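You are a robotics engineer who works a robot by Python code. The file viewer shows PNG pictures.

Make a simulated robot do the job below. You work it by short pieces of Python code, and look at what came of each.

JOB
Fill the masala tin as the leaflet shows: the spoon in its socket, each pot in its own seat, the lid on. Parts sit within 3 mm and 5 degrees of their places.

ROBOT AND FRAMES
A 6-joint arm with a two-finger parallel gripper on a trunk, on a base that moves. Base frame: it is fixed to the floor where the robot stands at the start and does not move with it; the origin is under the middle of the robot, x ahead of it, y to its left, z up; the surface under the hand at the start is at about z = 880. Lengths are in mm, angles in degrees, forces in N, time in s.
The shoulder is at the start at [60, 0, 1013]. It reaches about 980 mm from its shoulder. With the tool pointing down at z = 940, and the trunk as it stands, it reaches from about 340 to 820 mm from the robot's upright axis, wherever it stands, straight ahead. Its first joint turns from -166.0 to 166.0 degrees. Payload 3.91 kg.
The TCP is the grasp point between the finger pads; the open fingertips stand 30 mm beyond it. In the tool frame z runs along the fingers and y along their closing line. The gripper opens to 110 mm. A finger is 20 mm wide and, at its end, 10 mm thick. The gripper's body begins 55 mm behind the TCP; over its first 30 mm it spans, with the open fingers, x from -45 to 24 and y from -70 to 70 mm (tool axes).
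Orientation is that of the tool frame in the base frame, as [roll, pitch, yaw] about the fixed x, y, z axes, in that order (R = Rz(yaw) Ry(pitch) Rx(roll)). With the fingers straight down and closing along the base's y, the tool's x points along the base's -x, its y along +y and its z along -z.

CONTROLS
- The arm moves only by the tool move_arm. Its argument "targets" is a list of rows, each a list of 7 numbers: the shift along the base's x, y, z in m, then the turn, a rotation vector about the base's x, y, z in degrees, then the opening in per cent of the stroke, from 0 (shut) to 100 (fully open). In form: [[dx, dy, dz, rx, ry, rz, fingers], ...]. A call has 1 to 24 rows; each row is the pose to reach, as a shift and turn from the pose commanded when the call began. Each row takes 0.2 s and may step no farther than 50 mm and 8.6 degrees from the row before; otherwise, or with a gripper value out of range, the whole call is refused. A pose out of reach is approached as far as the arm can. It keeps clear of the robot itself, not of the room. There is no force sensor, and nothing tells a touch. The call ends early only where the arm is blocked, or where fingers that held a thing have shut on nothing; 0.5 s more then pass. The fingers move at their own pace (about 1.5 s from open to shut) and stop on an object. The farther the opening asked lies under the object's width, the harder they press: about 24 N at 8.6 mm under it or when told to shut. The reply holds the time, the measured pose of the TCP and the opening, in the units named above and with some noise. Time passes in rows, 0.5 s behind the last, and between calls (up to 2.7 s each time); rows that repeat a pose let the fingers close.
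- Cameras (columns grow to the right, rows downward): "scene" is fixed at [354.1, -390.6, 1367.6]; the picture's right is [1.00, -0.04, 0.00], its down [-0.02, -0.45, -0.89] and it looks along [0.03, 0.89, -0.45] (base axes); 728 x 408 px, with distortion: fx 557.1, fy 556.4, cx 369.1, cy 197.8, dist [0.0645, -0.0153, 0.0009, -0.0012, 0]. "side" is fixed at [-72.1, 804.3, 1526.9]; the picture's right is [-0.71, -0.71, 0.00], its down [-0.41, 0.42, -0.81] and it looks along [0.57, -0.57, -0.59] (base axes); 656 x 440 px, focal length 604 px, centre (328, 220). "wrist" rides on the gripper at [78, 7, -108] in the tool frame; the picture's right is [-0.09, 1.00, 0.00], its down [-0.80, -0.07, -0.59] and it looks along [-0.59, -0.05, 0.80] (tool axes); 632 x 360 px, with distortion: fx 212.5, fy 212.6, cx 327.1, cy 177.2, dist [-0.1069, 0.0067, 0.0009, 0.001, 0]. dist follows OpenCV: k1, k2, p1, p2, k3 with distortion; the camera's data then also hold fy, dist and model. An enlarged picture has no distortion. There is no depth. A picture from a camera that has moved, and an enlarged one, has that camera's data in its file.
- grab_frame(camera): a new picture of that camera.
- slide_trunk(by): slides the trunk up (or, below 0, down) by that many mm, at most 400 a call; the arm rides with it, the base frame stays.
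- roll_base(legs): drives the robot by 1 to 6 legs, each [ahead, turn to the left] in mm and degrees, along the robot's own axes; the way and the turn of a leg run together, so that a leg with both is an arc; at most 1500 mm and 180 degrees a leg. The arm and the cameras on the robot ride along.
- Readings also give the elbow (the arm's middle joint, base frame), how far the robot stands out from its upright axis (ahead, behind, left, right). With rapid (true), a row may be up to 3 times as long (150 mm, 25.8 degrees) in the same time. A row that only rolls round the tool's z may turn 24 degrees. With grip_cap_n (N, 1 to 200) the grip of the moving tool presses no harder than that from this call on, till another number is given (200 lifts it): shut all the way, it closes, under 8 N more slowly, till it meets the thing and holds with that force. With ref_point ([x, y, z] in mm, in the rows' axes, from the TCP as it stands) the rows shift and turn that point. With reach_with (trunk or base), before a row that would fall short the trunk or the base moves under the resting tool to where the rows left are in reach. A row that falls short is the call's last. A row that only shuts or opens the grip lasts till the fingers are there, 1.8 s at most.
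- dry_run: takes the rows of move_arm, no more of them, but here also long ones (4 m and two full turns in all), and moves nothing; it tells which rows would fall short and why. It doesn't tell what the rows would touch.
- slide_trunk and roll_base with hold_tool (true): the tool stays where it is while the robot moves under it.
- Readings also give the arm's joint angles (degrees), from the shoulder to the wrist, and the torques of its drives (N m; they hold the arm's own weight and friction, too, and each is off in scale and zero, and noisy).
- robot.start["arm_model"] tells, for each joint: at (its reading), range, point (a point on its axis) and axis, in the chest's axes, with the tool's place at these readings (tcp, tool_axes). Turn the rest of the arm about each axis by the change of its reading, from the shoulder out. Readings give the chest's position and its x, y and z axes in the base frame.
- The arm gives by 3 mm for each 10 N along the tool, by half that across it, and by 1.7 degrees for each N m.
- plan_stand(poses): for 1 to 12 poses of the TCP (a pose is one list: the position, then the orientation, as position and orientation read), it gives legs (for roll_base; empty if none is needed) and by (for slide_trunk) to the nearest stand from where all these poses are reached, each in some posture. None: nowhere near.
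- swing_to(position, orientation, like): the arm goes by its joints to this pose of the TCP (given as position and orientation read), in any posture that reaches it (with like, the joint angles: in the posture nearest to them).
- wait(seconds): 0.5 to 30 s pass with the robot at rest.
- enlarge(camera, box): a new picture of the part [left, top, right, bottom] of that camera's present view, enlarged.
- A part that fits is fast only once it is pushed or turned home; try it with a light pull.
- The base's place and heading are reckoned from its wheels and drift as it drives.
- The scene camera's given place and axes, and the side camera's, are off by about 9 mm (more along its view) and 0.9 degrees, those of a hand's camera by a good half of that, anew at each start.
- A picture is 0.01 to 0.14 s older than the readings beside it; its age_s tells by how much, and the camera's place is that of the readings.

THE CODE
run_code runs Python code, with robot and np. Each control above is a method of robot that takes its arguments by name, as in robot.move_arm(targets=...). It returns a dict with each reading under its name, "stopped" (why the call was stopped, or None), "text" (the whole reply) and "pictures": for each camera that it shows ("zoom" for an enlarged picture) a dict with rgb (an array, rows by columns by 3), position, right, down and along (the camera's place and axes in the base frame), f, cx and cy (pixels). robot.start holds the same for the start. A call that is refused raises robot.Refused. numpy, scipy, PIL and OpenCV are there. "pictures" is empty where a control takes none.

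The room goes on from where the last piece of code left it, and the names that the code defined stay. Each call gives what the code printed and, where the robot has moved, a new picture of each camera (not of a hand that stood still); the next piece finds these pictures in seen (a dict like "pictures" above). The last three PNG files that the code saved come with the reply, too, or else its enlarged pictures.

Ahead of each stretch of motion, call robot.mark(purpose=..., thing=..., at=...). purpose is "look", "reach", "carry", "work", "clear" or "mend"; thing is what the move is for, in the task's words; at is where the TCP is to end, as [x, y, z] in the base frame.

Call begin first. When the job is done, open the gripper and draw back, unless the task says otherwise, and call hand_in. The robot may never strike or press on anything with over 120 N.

Request:
begin()

```text
The code runs in /workdir/runs/start0.
time_s: 0.0
position: [338.3, 265.5, 1199.9]
orientation: [-180.0, -0.1, -180.0]
width: 110.0
joint angles: [-43.6, -3.7, 0.0, 101.0, 0.0, 82.7, 43.6]
joint torques: [-0.58, -9.41, -0.34, -8.24, -0.06, 0.12, 0.08]
elbow: [68.8, 7.8, 1414.8]
trunk travel left (down, up): [-438.0, 172.0]
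robot x, y, heading: [-0.6, -0.9, 0.1]
stands out: [393.0, 260.0, 335.0, 263.0]
chest position: [-0.5, -0.1, 1012.9]
chest axes: [[1.0, 0.0, 0.0], [0.0, 1.0, 0.0], [0.0, 0.0, 1.0]]
at 0 s; pictures: scene, wrist, side
```

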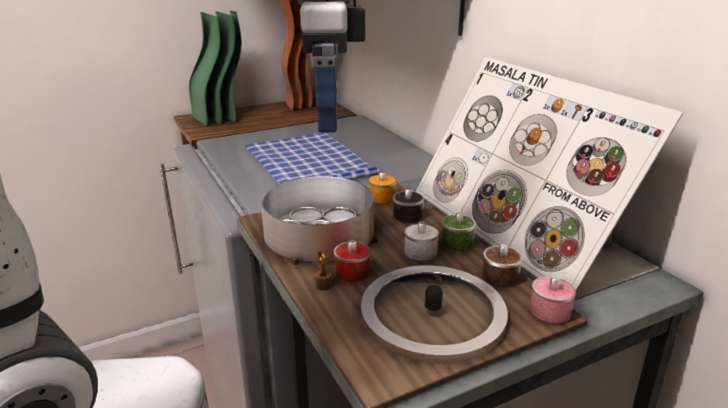

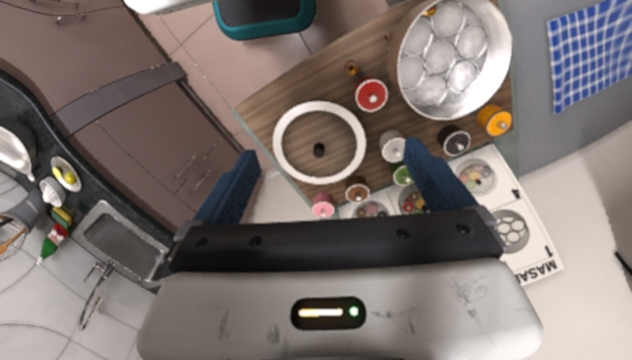

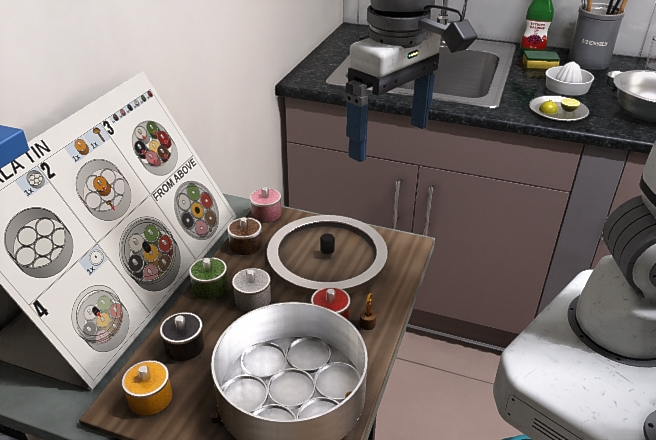

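```python
import json
print(robot.start.keys())
print(robot.start['arm_model'])
for k,v in robot.start['pictures'].items():
    print(k,{a:b for a,b in v.items() if a!='rgb'})
from PIL import Image
def zoom(cam,box,name=None):
    r=robot.enlarge(camera=cam,box=box)
    p=r['pictures']['zoom']
    if name: Image.fromarray(p['rgb']).save(name)
    return p
p=zoom('scene',[410,50,690,290],'a.png'); print(p['rgb'].shape,{a:b for a,b in p.items() if a!='rgb'})
p=zoom('side',[0,70,240,390],'b.png')
p=zoom('scene',[510,175,620,280],'c.png')
```

```text
dict_keys(['stopped', 'text', 'time_s', 'position', 'orientation', 'width', 'joint angles', 'joint torques', 'elbow', 'trunk travel left (down, up)', 'robot x, y, heading', 'stands out', 'chest position', 'chest axes', 'pictures', 'arm_model'])
{'at': [-43.56, -3.67, 0.0, 100.99, 0.0, 82.68, 43.56], 'range': [[-164.0, 164.0], [-84.0, 118.0], [0.0, 0.0], [2.0, 147.0], [-164.0, 164.0], [-115.0, 115.0], [-172.0, 172.0]], 'point': [[60.0, 0.0, -159.8], [60.0, 0.0, 0.2], [54.4, -5.4, 119.9], [68.7, 8.3, 401.8], [157.3, 92.5, 424.2], [338.2, 264.5, 392.1], [338.2, 264.5, 322.1]], 'axis': [[0.0, 0.0, -1.0], [-0.6891, 0.7247, 0.0], [0.0, 0.0, 0.0], [-0.6891, 0.7247, 0.0], [0.7188, 0.6835, -0.1274], [-0.6891, 0.7247, 0.0], [0.0001, 0.0001, -1.0]], 'slides': [False, False, False, False, False, False, False], 'tcp': [338.2, 264.5, 187.1], 'tool_axes': [[-1.0, 0.0, -0.0001], [0.0, 1.0, 0.0001], [0.0001, 0.0001, -1.0]]}
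scene {'position': array([ 354.1, -390.6, 1367.6]), 'right': array([ 0.9993, -0.0374,  0.    ]), 'down': array([-0.0168, -0.4486, -0.8936]), 'along': array([ 0.0334,  0.893 , -0.4489]), 'f': 557.1, 'cx': 369.1, 'cy': 197.8, 'fy': 556.4, 'dist': array([ 0.0645, -0.0153,  0.0009, -0.0012,  0.    ]), 'model': 'radial', 'age_s': 0.06}
wrist {'position': array([ 259.3,  272. , 1309.6]), 'right': array([8.830e-02, 9.961e-01, 1.000e-04]), 'down': array([ 0.801 , -0.0711,  0.5944]), 'along': array([ 0.5921, -0.0525, -0.8042]), 'f': 212.5, 'cx': 327.1, 'cy': 177.2, 'fy': 212.6, 'dist': array([-0.1069,  0.0067,  0.0009,  0.001 ,  0.    ]), 'model': 'radial', 'age_s': 0.049}
side {'position': array([ -72.1,  804.3, 1526.9]), 'right': array([-0.7087, -0.7055,  0.    ]), 'down': array([-0.4135,  0.4153, -0.8103]), 'along': array([ 0.5717, -0.5742, -0.586 ]), 'f': 604.4, 'cx': 328.0, 'cy': 220.0, 'age_s': 0.066}
(409, 728, 3) {'position': array([ 354.1, -390.6, 1367.6]), 'right': array([ 0.9993, -0.0374,  0.    ]), 'down': array([-0.0168, -0.4486, -0.8936]), 'along': array([ 0.0334,  0.893 , -0.4489]), 'f': 950.5, 'cx': 87.0, 'cy': 251.5, 'age_s': 0.06}
at 0 s; pictures: a.png, b.png, c.png
```

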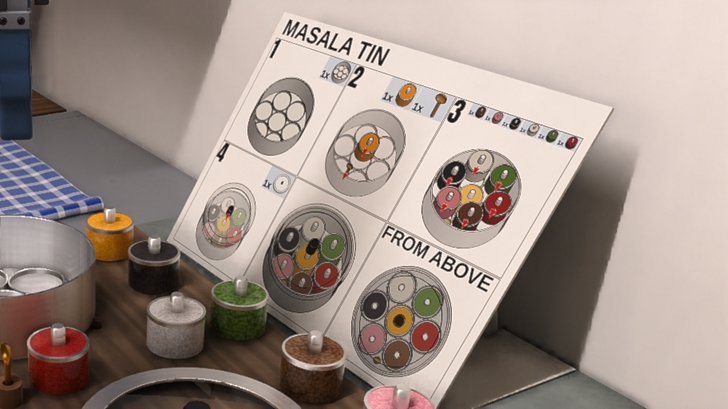

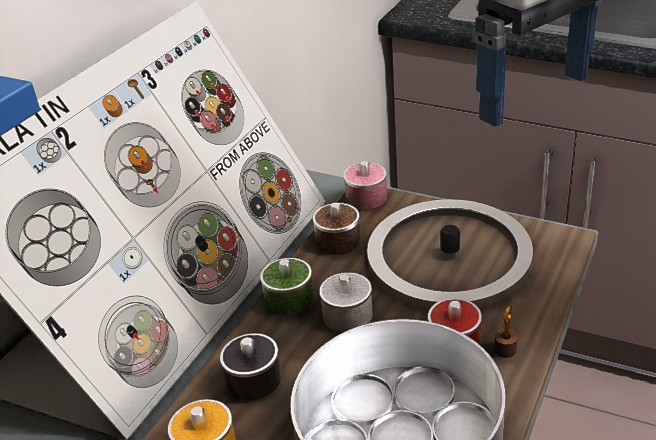

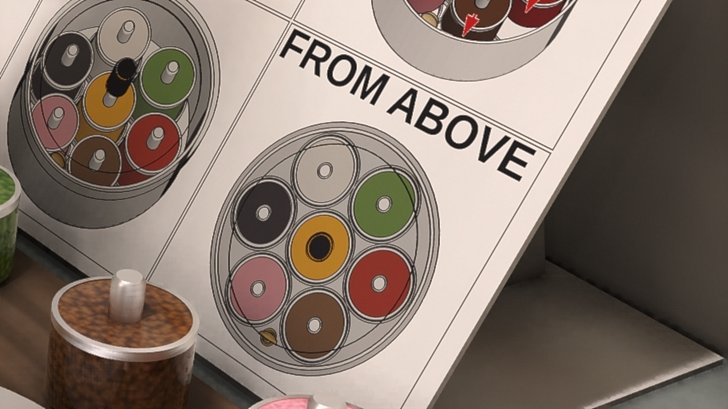

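```python
p=zoom('scene',[490,85,610,170],'a.png')
p=zoom('scene',[560,100,680,200],'b.png')
p=zoom('scene',[425,140,545,240],'c.png')
```

```text
at 0 s; pictures: a.png, b.png, c.png
```

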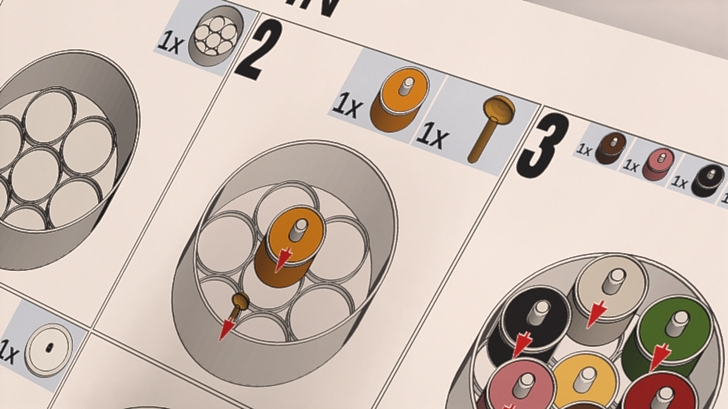

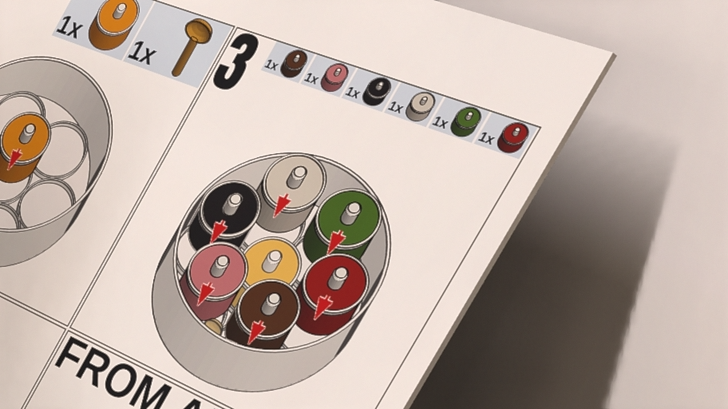

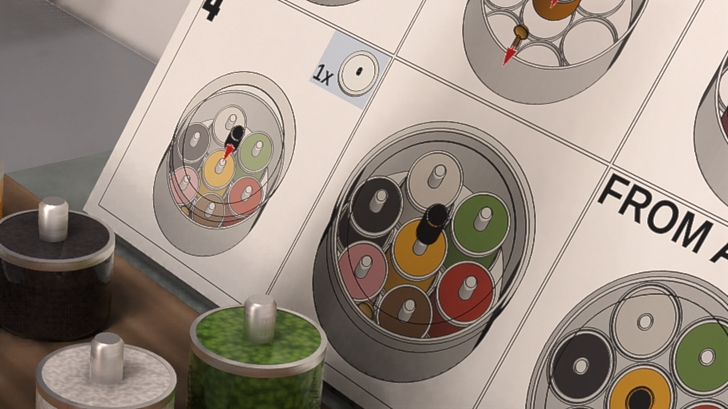

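```python
p=zoom('scene',[250,170,390,295],'a.png')
p=zoom('side',[200,285,390,440],'b.png')
p=zoom('wrist',[385,0,520,125],'c.png')
```

```text
at 0 s; pictures: a.png, b.png, c.png
```

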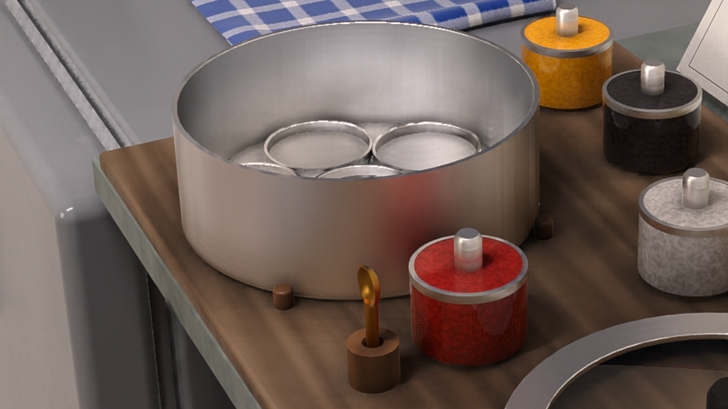

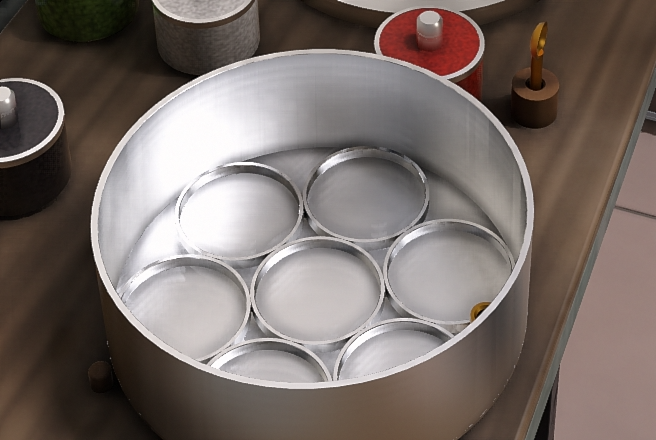

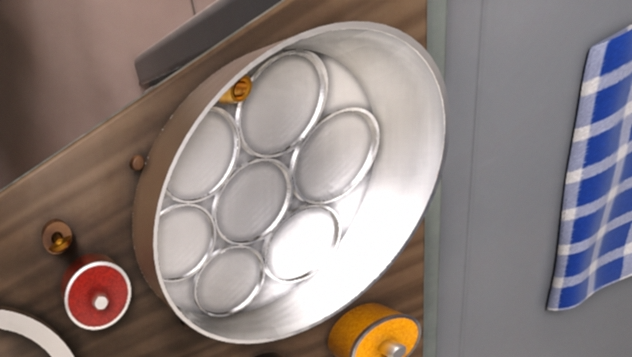

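```python
p=zoom('scene',[295,243,375,293],'a.png');print({a:b for a,b in p.items() if a!='rgb'})
p=zoom('side',[330,282,400,335],'b.png');print({a:b for a,b in p.items() if a!='rgb'})
p=zoom('wrist',[325,48,395,93],'c.png');print({a:b for a,b in p.items() if a!='rgb'})
```

```text
{'position': array([ 354.1, -390.6, 1367.6]), 'right': array([ 0.9993, -0.0374,  0.    ]), 'down': array([-0.0168, -0.4486, -0.8936]), 'along': array([ 0.0334,  0.893 , -0.4489]), 'f': 4561.2, 'cx': 642.4, 'cy': -369.7, 'age_s': 0.06}
{'position': array([ -72.1,  804.3, 1526.9]), 'right': array([-0.7087, -0.7055,  0.    ]), 'down': array([-0.4135,  0.4153, -0.8103]), 'along': array([ 0.5717, -0.5742, -0.586 ]), 'f': 5018.0, 'cx': 20.8, 'cy': -514.7, 'age_s': 0.066}
{'position': array([ 259.3,  272. , 1309.6]), 'right': array([8.830e-02, 9.961e-01, 1.000e-04]), 'down': array([ 0.801 , -0.0711,  0.5944]), 'along': array([ 0.5921, -0.0525, -0.8042]), 'f': 1488.4, 'cx': 72.9, 'cy': 958.4, 'age_s': 0.049}
at 0 s; pictures: a.png, b.png, c.png
```

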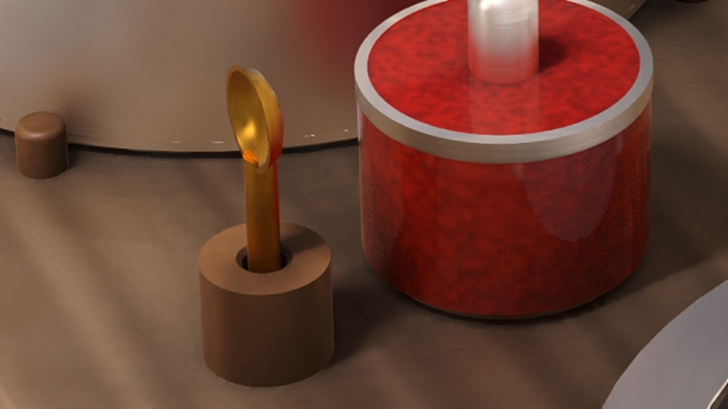

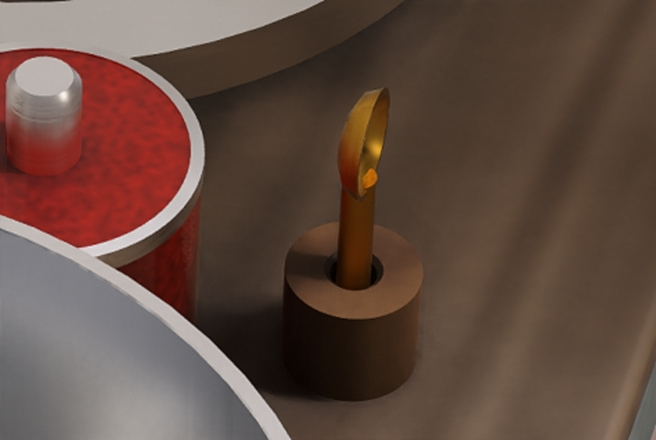

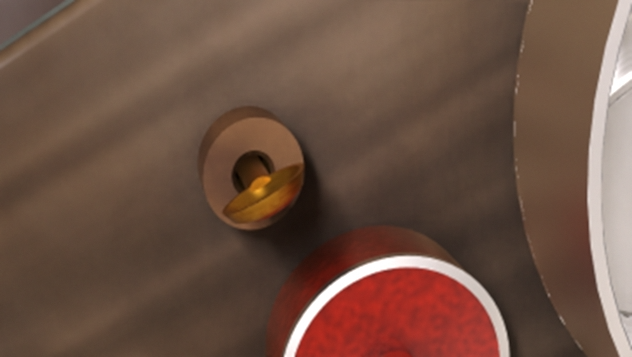

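```python
p=zoom('scene',[350,255,520,365],'a.png')
p=zoom('side',[260,205,395,300],'b.png')
p=zoom('scene',[515,235,575,275],'c.png')
```

```text
at 0 s; pictures: a.png, b.png, c.png
```

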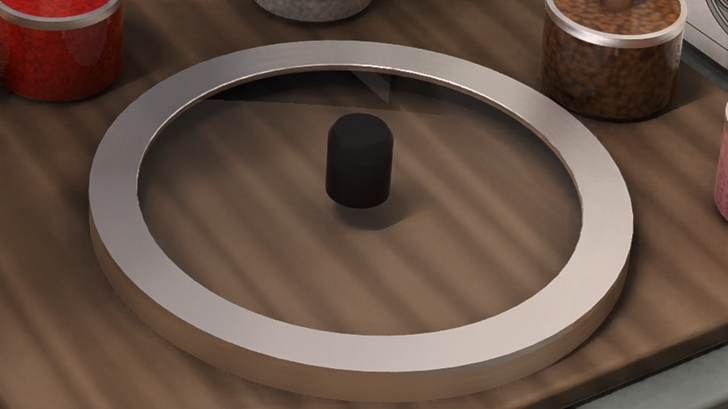

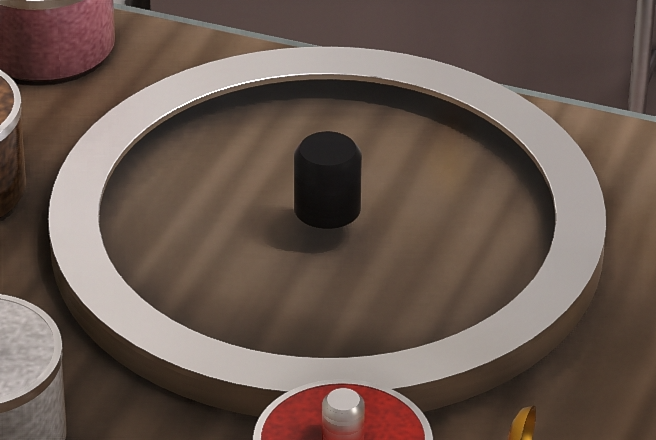

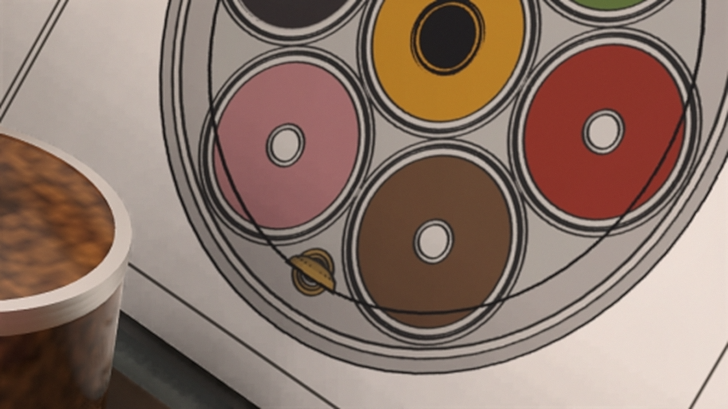

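```python
import cv2
from scipy.optimize import least_squares
from scipy.spatial.transform import Rotation as Rot
from scipy import ndimage as ndi
np.set_printoptions(precision=2,suppress=True,linewidth=160)
def camR(p):
    M=np.array([p['right'],p['down'],p['along']]).T
    u,s,vt=np.linalg.svd(M); return u@vt
def ray(p,uv):
    K=np.array([[p['f'],0,p['cx']],[0,p.get('fy',p['f']),p['cy']],[0,0,1.]])
    d=p.get('dist',None)
    x=cv2.undistortPoints(np.array([[uv]],float),K,np.zeros(5) if d is None else np.array(d))[0,0]
    v=camR(p)@np.array([x[0],x[1],1]); return np.array(p['position']),v/np.linalg.norm(v)
def tri(rays):
    A=np.zeros((3,3));b=np.zeros(3)
    for o,v in rays:
        M=np.eye(3)-np.outer(v,v);A+=M;b+=M@o
    X=np.linalg.solve(A,b)
    return X,[np.linalg.norm(np.cross(X-o,v)) for o,v in rays]
def proj0(p,X):
    X=np.atleast_2d(X).astype(float)
    c=(X-p['position'])@camR(p)
    x=c[:,0]/c[:,2];y=c[:,1]/c[:,2]
    d=p.get('dist',None)
    if d is not None:
        r2=x*x+y*y;k=1+d[0]*r2+d[1]*r2*r2+d[4]*r2**3
        x,y=x*k+2*d[2]*x*y+d[3]*(r2+2*x*x),y*k+d[2]*(r2+2*y*y)+2*d[3]*x*y
    return np.c_[p['f']*x+p['cx'],p.get('fy',p['f'])*y+p['cy']]
P0=robot.start['pictures']
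pts={'yellow':[(382,173),(142,369),(503,125)],'black':[(408,191),(180,317),(461,146)],'white':[(421,224),(250,271),(397,154)],
'green':[(458,215),(207,260),None],'brown':[(503,246),(244,219),(358,196)],'pink':[(555,279),(265,188),(323,212)],'red':[(352,242),(330,291),(372,99)],'lid':[(433,290),(327,237),(318,151)],'spoon':[(321,252),(371,293),(352,71)]}
rough={}
for k,v in pts.items():
    X,e=tri([ray(P0[c],uv) for c,uv in zip(['scene','side','wrist'],v) if uv is not None]); rough[k]=X
    print(k,X,np.array(e))
p=zoom('scene',[280,0,380,140],'a.png')
p=zoom('side',[320,20,480,170],'b.png')
p=zoom('scene',[528,252,552,270],'c.png')
```

```text
yellow [431.91 610.49 931.2 ] [19.04 13.56  5.55]
black [474.07 527.46 932.52] [19.1  12.89  6.22]
white [482.82 397.1  932.82] [17.8  12.23  6.46]
green [545.09 430.07 931.36] [15.15 15.15]
brown [593.18 319.59 933.74] [13.67 11.85  5.55]
pink [640.84 232.93 933.47] [12.67 12.36  5.48]
red [369.4  342.23 931.43] [15.49 11.99  4.06]
lid [477.68 237.45 914.46] [13.42 13.14  4.6 ]
spoon [321.89 307.4  935.52] [13.31 12.1   1.42]
at 0 s; pictures: a.png, b.png, c.png
```

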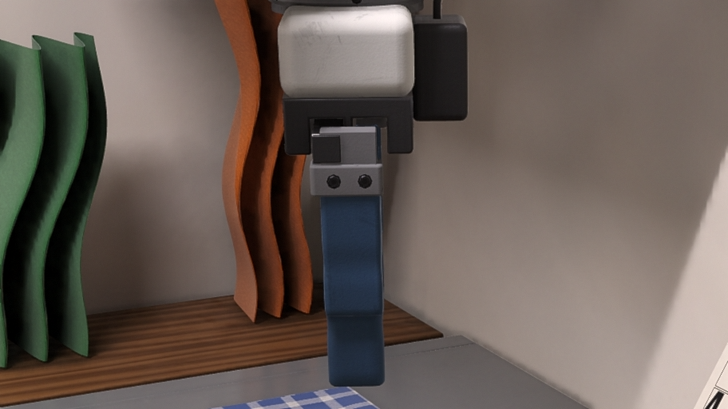

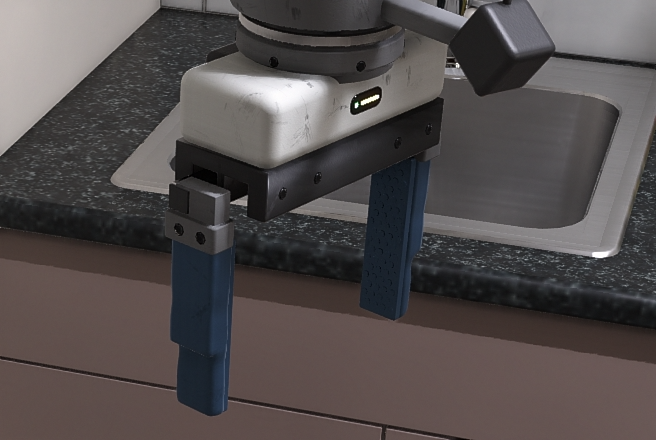

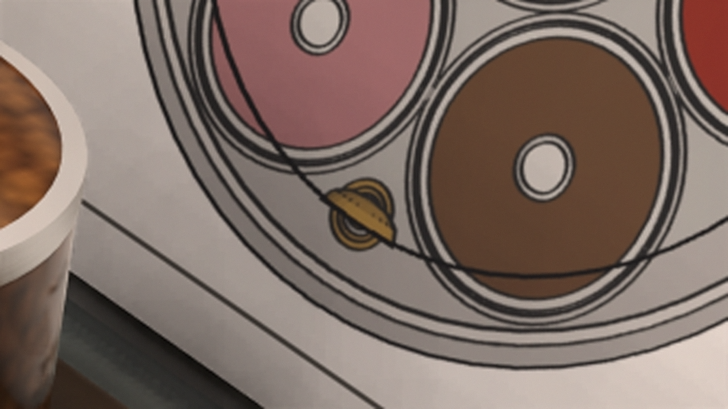

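```python
import time
t=time.time()
SZ={'scene':(728,408),'side':(656,440),'wrist':(632,360)}
def zoomc(cam,uv,mag):
    W,H=SZ[cam];w,h=W/mag,H/mag
    l=min(max(uv[0]-w/2,0),W-w);t=min(max(uv[1]-h/2,0),H-h)
    r=robot.enlarge(camera=cam,box=[int(round(l)),int(round(t)),int(round(l+w)),int(round(t+h))])
    p=r['pictures']['zoom'];p['cam']=cam
    return p
r=robot.enlarge(camera='wrist',box=[200,130,300,220]);print(r.keys(),r['text'])
r=robot.grab_frame(camera='wrist');print(r.keys(),r['text'])
Z0={}
for k,v in pts.items():
    if k in('lid',):continue
    for c,uv in zip(['scene','side','wrist'],v):
        if uv is None: uv=(405,178)
        off={'scene':(0,17),'side':(1,18),'wrist':(-3,-4)}[c]
        Z0[k,c]=zoomc(c,np.add(uv,off),6)
print(time.time()-t)
def sheet(ims,cols,name,scale=1.0):
    h=max(i.shape[0] for i in ims);w=max(i.shape[1] for i in ims)
    rows=(len(ims)+cols-1)//cols
    S=np.zeros((rows*h,cols*w,3),np.uint8)
    for n,i in enumerate(ims):
        S[(n//cols)*h:(n//cols)*h+i.shape[0],(n%cols)*w:(n%cols)*w+i.shape[1]]=i
    if scale!=1:S=cv2.resize(S,None,fx=scale,fy=scale,interpolation=cv2.INTER_AREA)
    Image.fromarray(S).save(name)
POTS=['yellow','brown','pink','black','white','green','red']
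for c,n in zip(['scene','side','wrist'],'abc'):
    sheet([Z0[k,c]['rgb'] for k in POTS+['spoon']],3,n+'.png',0.7)
```

```text
dict_keys(['stopped', 'text', '3.78 times; it has an f, cx and cy of its own', 'pictures']) 3.78 times; it has an f, cx and cy of its own
dict_keys(['stopped', 'text', 'taken', 'pictures']) taken
22.036356210708618
at 0 s; pictures: a.png, b.png, c.png
```

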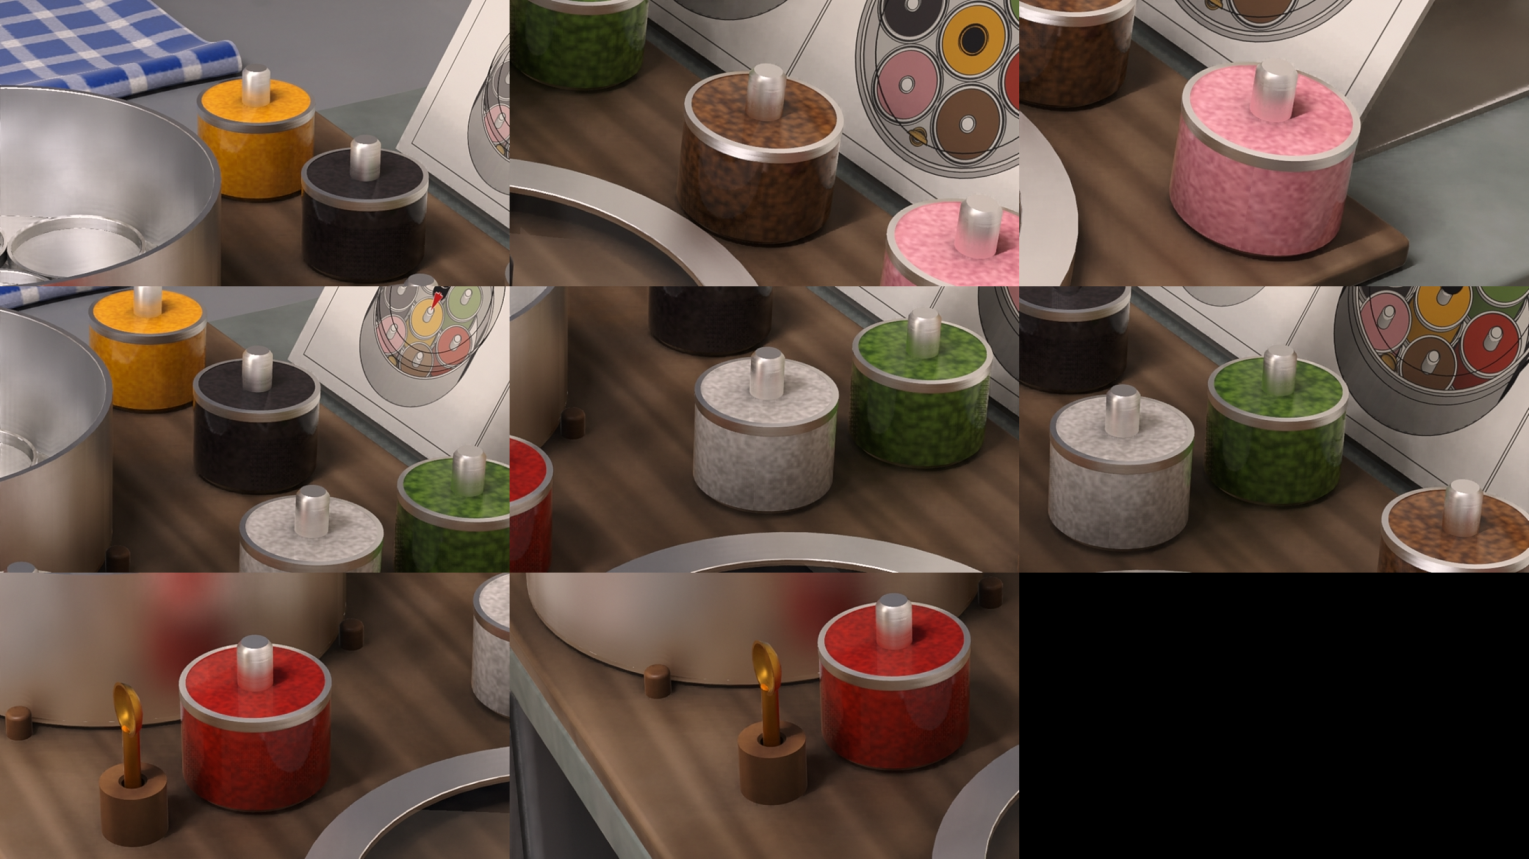

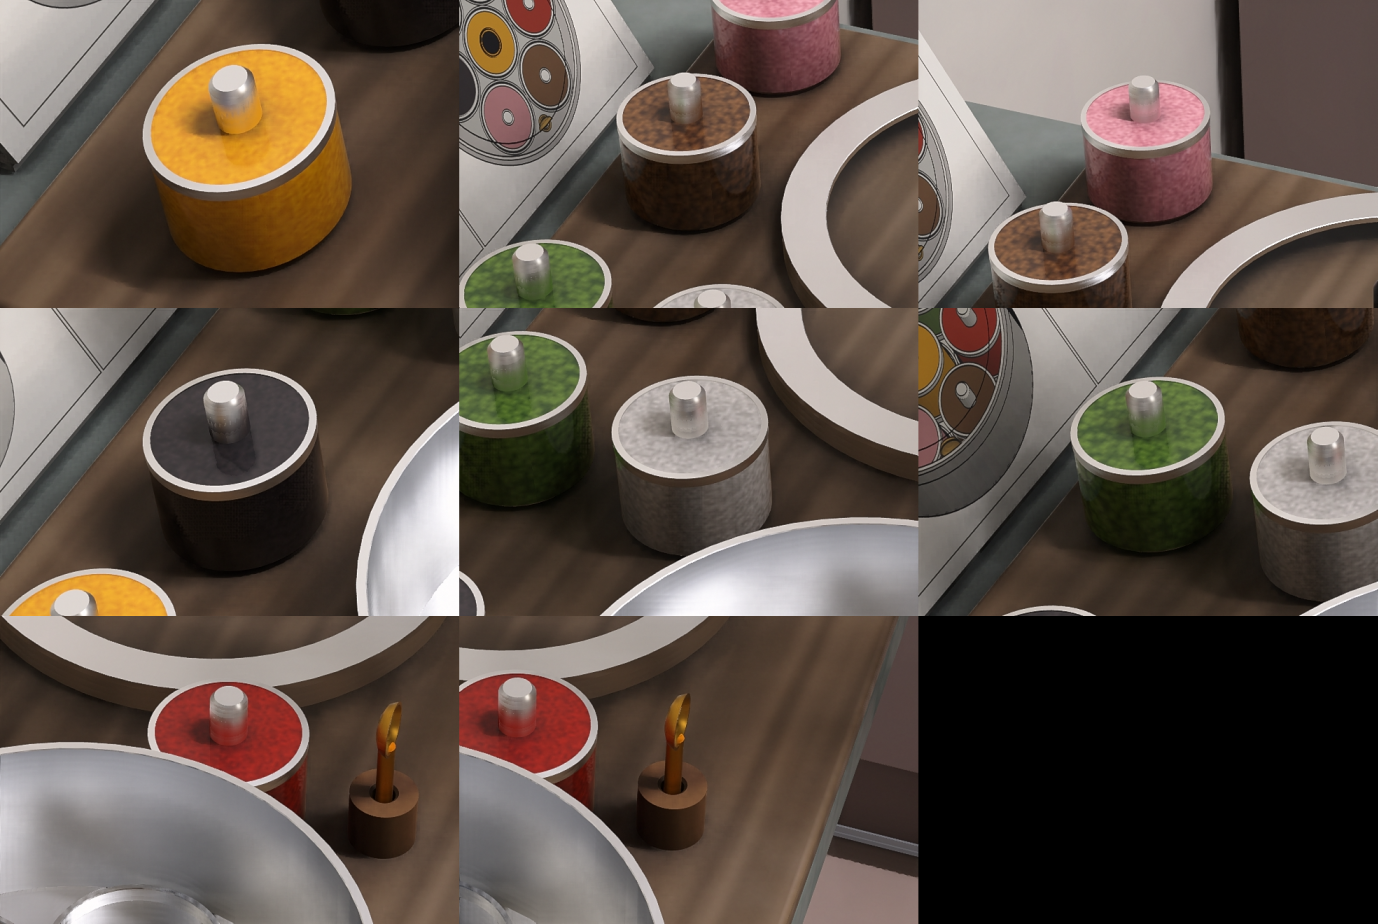

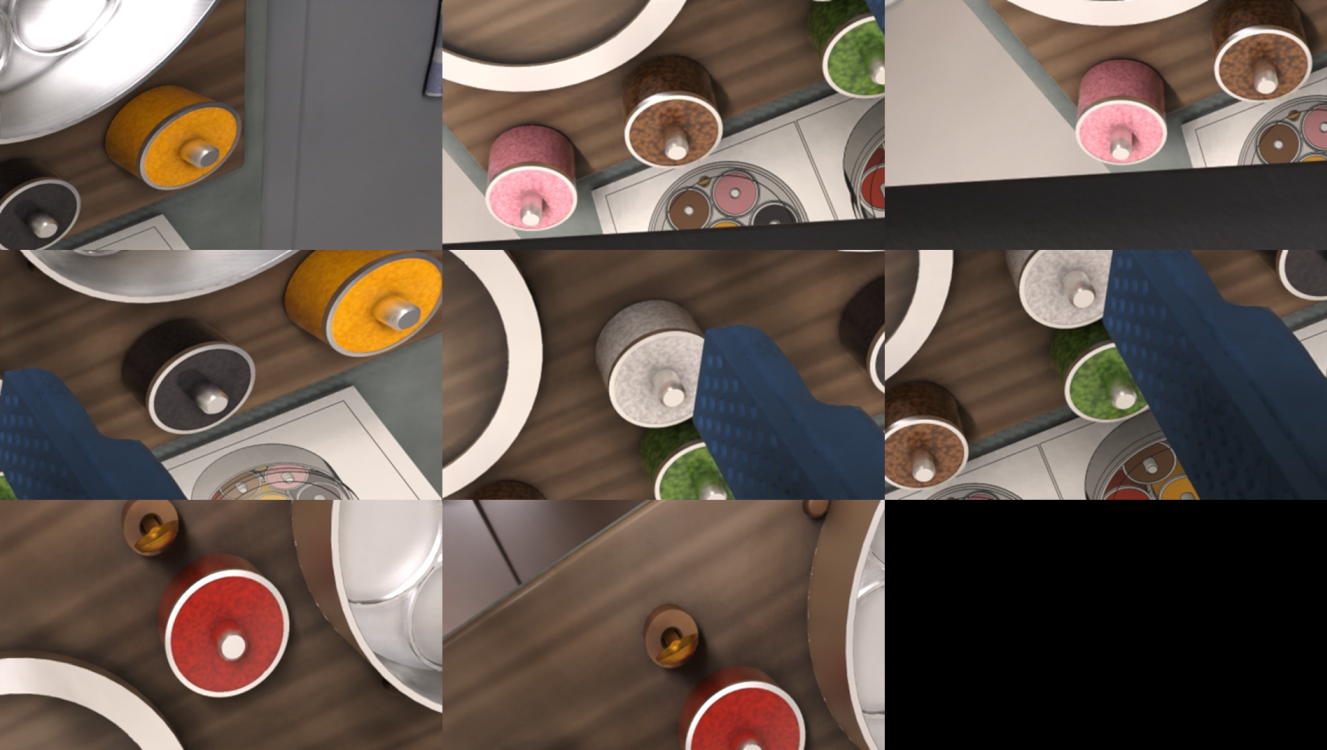

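```python
sh={'scene':((728,409),[(256,68),(768,69),(1277,67),(257,351),(768,352),(1280,350),(254,641)]),
'side':((656,440),[(231,78),(683,80),(1143,82),(223,391),(687,391),(1142,390),(229,695)]),
'wrist':((632,357),[(208,157),(677,151),(1121,152),(215,403),(673,397),(1124,399),(233,647)])}
print({c:Z0['red',c]['rgb'].shape for c in sh})
for p in Z0.values(): p['stop']=0
for c in P0: P0[c]['cam']=c;P0[c]['stop']=0
X={'c_scene':np.zeros(6),'c_side':np.zeros(6),'c_wrist':np.zeros(6),'s0':np.zeros(6),'zk':np.array([932.])}
PRI={'c_scene':(np.zeros(6),np.array([6,6,10,.6,.6,.6])),'c_side':(np.zeros(6),np.array([6,6,10,.6,.6,.6])),'c_wrist':(np.zeros(6),np.array([3.5,3.5,5,.35,.35,.35])),'s0':(np.zeros(6),np.array([.6,.6,.6,.1,.1,.1]))}
for k in POTS: X[k]=rough[k][:2].copy()
def campose(p,X):
    if '_R' not in p: p['_R']=camR(p)
    R=p['_R'];e=X['c_'+p['cam']]
    if p['cam']=='wrist': e=e+X.get('s%d'%p['stop'],0)
    return p['position']+R@e[:3], R@cv2.Rodrigues(np.radians(e[3:]))[0]
def proj(p,P,Xv=None):
    o,R=campose(p,X if Xv is None else Xv)
    c=(np.atleast_2d(P)-o)@R
    x=c[:,0]/c[:,2];y=c[:,1]/c[:,2]
    d=p.get('dist',None)
    if d is not None:
        r2=x*x+y*y;k=1+d[0]*r2+d[1]*r2*r2+d[4]*r2**3
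        x,y=x*k+2*d[2]*x*y+d[3]*(r2+2*x*x),y*k+d[2]*(r2+2*y*y)+2*d[3]*x*y
    return np.c_[p['f']*x+p['cx'],p.get('fy',p['f'])*y+p['cy']]
def rays(p,uv,Xv=None):
    o,R=campose(p,X if Xv is None else Xv)
    uv=np.atleast_2d(uv).astype(float)
    if p.get('dist',None) is not None:
        K=np.array([[p['f'],0,p['cx']],[0,p.get('fy',p['f']),p['cy']],[0,0,1.]])
        x=cv2.undistortPoints(uv[:,None,:],K,np.array(p['dist']))[:,0]
    else: x=(uv-[p['cx'],p['cy']])/p['f']
    v=np.c_[x,np.ones(len(x))]@R.T
    return o,v/np.linalg.norm(v,axis=1)[:,None]
def onz(p,uv,z,Xv=None):
    o,v=rays(p,uv,Xv);return o+v*((z-o[2])/v[:,2])[:,None]
def tri2(l): 
    return tri([(lambda o,v:(o,v[0]))(*rays(p,uv)) for p,uv in l])
OBS={}
def add_pt(name,p,uv,fn,sig=2.):
    uv=np.array(uv,float)
    OBS[name]=lambda X:(proj(p,fn(X),X)[0]-uv)/sig
def solve(keys=None,obs=None,verbose=True,loss='soft_l1'):
    keys=list(X.keys()) if keys is None else keys
    ob=list(OBS.values()) if obs is None else [OBS[o] for o in obs]
    sl={};n=0
    for k in keys: sl[k]=slice(n,n+len(X[k]));n+=len(X[k])
    def un(v):
        Y=dict(X);Y.update({k:v[s] for k,s in sl.items()});return Y
    def f(v):
        Y=un(v)
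        return np.concatenate([np.ravel(o(Y)) for o in ob]+[(Y[k]-PRI[k][0])/PRI[k][1] for k in keys if k in PRI])
    r=least_squares(f,np.concatenate([X[k] for k in keys]),loss=loss,f_scale=2.,x_scale='jac',max_nfev=30)
    X.update({k:r.x[s].copy() for k,s in sl.items()})
    sd=np.sqrt(np.diag(np.linalg.pinv(r.jac.T@r.jac)))
    if verbose:
        print('cost',r.cost,'n',len(r.fun))
        for k in keys: print(k,X[k],'+-',sd[sl[k]])
for c,((w,h),l) in sh.items():
    for n,(k,uv) in enumerate(zip(POTS,l)):
        u=(np.array(uv)+.5)/0.7-.5-[(n%3)*w,(n//3)*h]
        add_pt(('knob',k,c),Z0[k,c],u,lambda X,k=k:np.r_[X[k],X['zk']],2.5)
solve()
for k,o in OBS.items(): print(k,o(X)*2.5)
F0={}
F0['scene']=zoomc('scene',(326,110),6)
F0['sideA']=zoomc('side',(357,135),6)
F0['sideB']=zoomc('side',(423,105),6)
F0['wristA']=zoomc('wrist',(425,160),5)
F0['wristB']=zoomc('wrist',(240,175),5)
for p in F0.values():p['stop']=0
sheet([F0[k]['rgb'] for k in ['scene','sideA','sideB']],2,'a.png')
sheet([F0[k]['rgb'] for k in ['wristB','wristA']],2,'b.png')
```

```text
{'scene': (409, 728, 3), 'side': (440, 656, 3), 'wrist': (357, 632, 3)}
cost 4.217184833672417 n 66
c_scene [ 3.61 -3.49 -1.39  0.95  0.67  0.33] +- [4.93 4.74 7.7  0.21 0.3  0.23]
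c_side [ 1.86  1.36 -0.34  0.43  0.57  0.01] +- [4.9  4.57 7.88 0.23 0.31 0.28]
c_wrist [-0.14 -0.87  0.59 -0.05  0.07 -0.14] +- [3.12 3.02 4.06 0.3  0.29 0.25]
s0 [-0.   -0.03  0.01 -0.    0.01 -0.01] +- [0.6 0.6 0.6 0.1 0.1 0.1]
zk [946.36] +- [5.12]
yellow [433.56 604.19] +- [4.68 5.02]
brown [593.66 316.72] +- [5.41 3.93]
pink [640.19 230.26] +- [5.78 4.02]
black [475.61 522.8 ] +- [4.78 4.51]
white [482.06 394.45] +- [4.62 3.86]
green [548.75 424.35] +- [5.16 4.13]
red [368.66 341.21] +- [3.93 3.51]
('knob', 'yellow', 'scene') [-0.28 -0.  ]
('knob', 'brown', 'scene') [-0.34  1.33]
('knob', 'pink', 'scene') [ 0.23 -0.58]
('knob', 'black', 'scene') [ 0.69 -0.83]
('knob', 'white', 'scene') [-0.49  0.38]
('knob', 'green', 'scene') [ 0.13 -0.05]
('knob', 'red', 'scene') [ 0.23 -0.44]
('knob', 'yellow', 'side') [-0.31  0.32]
('knob', 'brown', 'side') [-0.35  0.05]
('knob', 'pink', 'side') [ 0.43 -0.38]
('knob', 'black', 'side') [0.81 0.48]
('knob', 'white', 'side') [-0.8  -0.96]
('knob', 'green', 'side') [ 0.84 -0.13]
('knob', 'red', 'side') [-0.47  0.47]
('knob', 'yellow', 'wrist') [-0.93 -0.05]
('knob', 'brown', 'wrist') [0.5  0.41]
('knob', 'pink', 'wrist') [ 0.18 -0.4 ]
('knob', 'black', 'wrist') [0.41 0.48]
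('knob', 'white', 'wrist') [-0.16 -0.8 ]
('knob', 'green', 'wrist') [1.17 0.84]
('knob', 'red', 'wrist') [-1.03 -0.48]
at 0 s; pictures: a.png, b.png
```

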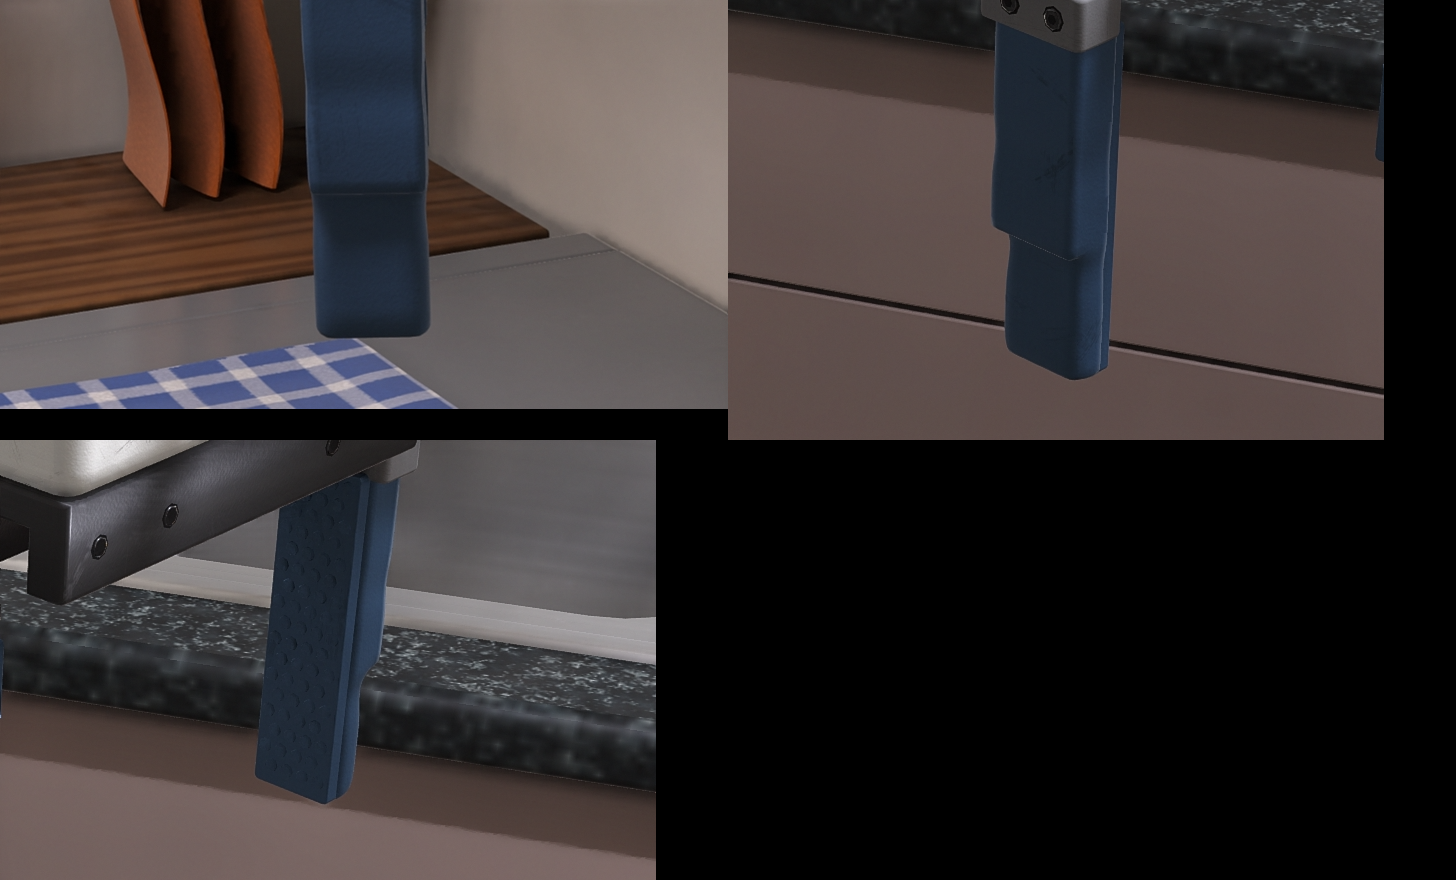

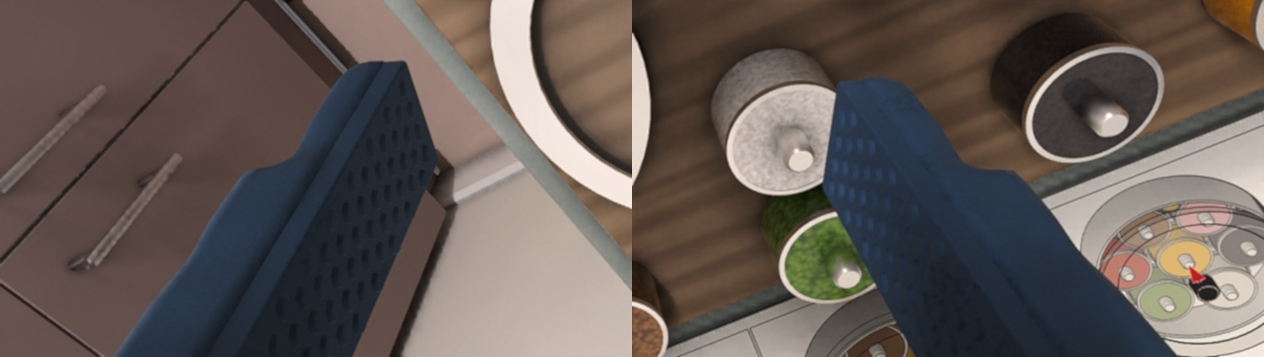

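```python
STOP={0:robot.start}
def Rof(o): return Rot.from_euler('xyz',o,degrees=True).as_matrix()
# tool pose of a stop, tied to the wrist camera's reading
Rt=Rof(robot.start['orientation']);pt=np.array(robot.start['position'])
print('cam in tool',Rt.T@(P0['wrist']['position']-pt));print(np.round(Rt.T@camR(P0['wrist']),4).tolist())
CT=np.array([78.,7,-108]);
X['t0']=np.zeros(3);PRI['t0']=(np.zeros(3),np.ones(3)*.6)
def toolpt(s,q,X): return np.array(STOP[s]['position'])+X['t%d'%s]+Rof(STOP[s]['orientation'])@np.array(q,float)
fo=[('wristB',(404,61),(9.8,-55,29.8)),('wristB',(438,161),(-9.8,-55,29.8)),('wristA',(207,82),(9.8,55,29.8)),('wristA',(191,185),(-9.8,55,29.8)),
('sideB',(255,336),(-9.8,-55,29.8)),('sideB',(326,364),(9.8,-55,29.8)),('sideA',(380,368),(9.8,55,29.8)),('scene',(373,337),(0,-63,30))]
for n,(k,uv,q) in enumerate(fo):
    print(k,uv,proj(F0[k],toolpt(0,q,X)))
    add_pt(('fing',0,n),F0[k],uv,lambda X,q=q:toolpt(0,q,X),2.5)
solve()
for k,o in OBS.items():
    if k[0]=='fing':print(k,o(X)*2.5)
Z0['tin','scene']=zoomc('scene',(320,220),4.2)
Z0['tin','side']=zoomc('side',(290,370),3.0)
Z0['tin','wrist']=zoomc('wrist',(452,62),2.9)
Z0['lid','scene']=zoomc('scene',(434,311),4.0)
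Z0['lid','side']=zoomc('side',(327,255),4.8)
Z0['lid','wrist']=zoomc('wrist',(320,142),3.8)
Z0['sock','wrist']=zoomc('wrist',(435,30),6)
Z0['sock','side']=zoomc('side',(330,390),6)
for p in Z0.values(): p['stop']=0
sheet([Z0[k,c]['rgb'] for k in ['tin','lid'] for c in ['scene','side','wrist']],2,'a.png')
sheet([Z0['sock',c]['rgb'] for c in ['side','wrist']]+[Z0['red',c]['rgb'] for c in ['scene','wrist']],2,'b.png')
```

```text
cam in tool [  79.19    6.5  -109.56]
[[-0.0883, -0.8, -0.5935], [0.9961, -0.0711, -0.0525], [-0.0002, -0.5958, 0.8031]]
wristB (404, 61) [[394.98  47.59]]
wristB (438, 161) [[429.14 149.76]]
wristA (207, 82) [[191.64  70.35]]
wristA (191, 185) [[176.35 178.29]]
sideB (255, 336) [[268.29 329.58]]
sideB (326, 364) [[339.88 358.13]]
sideA (380, 368) [[398.44 357.4 ]]
scene (373, 337) [[355.92 324.96]]
cost 8.182068068824252 n 85
c_scene [-1.69 -7.29  4.37  0.87  0.84  0.37] +- [2.4  1.76 6.16 0.16 0.21 0.17]
c_side [ 5.84 -2.35  7.74  0.37  0.57  0.11] +- [3.18 2.17 5.4  0.17 0.26 0.17]
c_wrist [-2.24 -3.05  1.62 -0.2   0.16  0.03] +- [1.12 1.03 0.99 0.22 0.25 0.17]
s0 [-0.06 -0.08  0.02 -0.02  0.01  0.  ] +- [0.59 0.6  0.6  0.1  0.1  0.1 ]
zk [951.28] +- [2.13]
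yellow [430.94 597.96] +- [2.08 2.74]
brown [588.23 314.3 ] +- [2.9  1.68]
pink [634.04 228.98] +- [3.3  1.73]
black [472.22 517.59] +- [2.19 2.3 ]
white [478.2  391.03] +- [2.06 1.65]
green [544.15 420.44] +- [2.6  1.93]
red [366.15 338.68] +- [1.31 1.28]
t0 [0.09 0.08 0.02] +- [0.59 0.59 0.59]
('fing', 0, 0) [ 0.73 -1.38]
('fing', 0, 1) [0.7  0.43]
('fing', 0, 2) [-0.55 -1.71]
('fing', 0, 3) [-0.93  2.98]
('fing', 0, 4) [-0.64 -0.34]
('fing', 0, 5) [0.57 0.56]
('fing', 0, 6) [ 0.39 -0.5 ]
('fing', 0, 7) [-0.48 -0.47]
at 0 s; pictures: a.png, b.png
```

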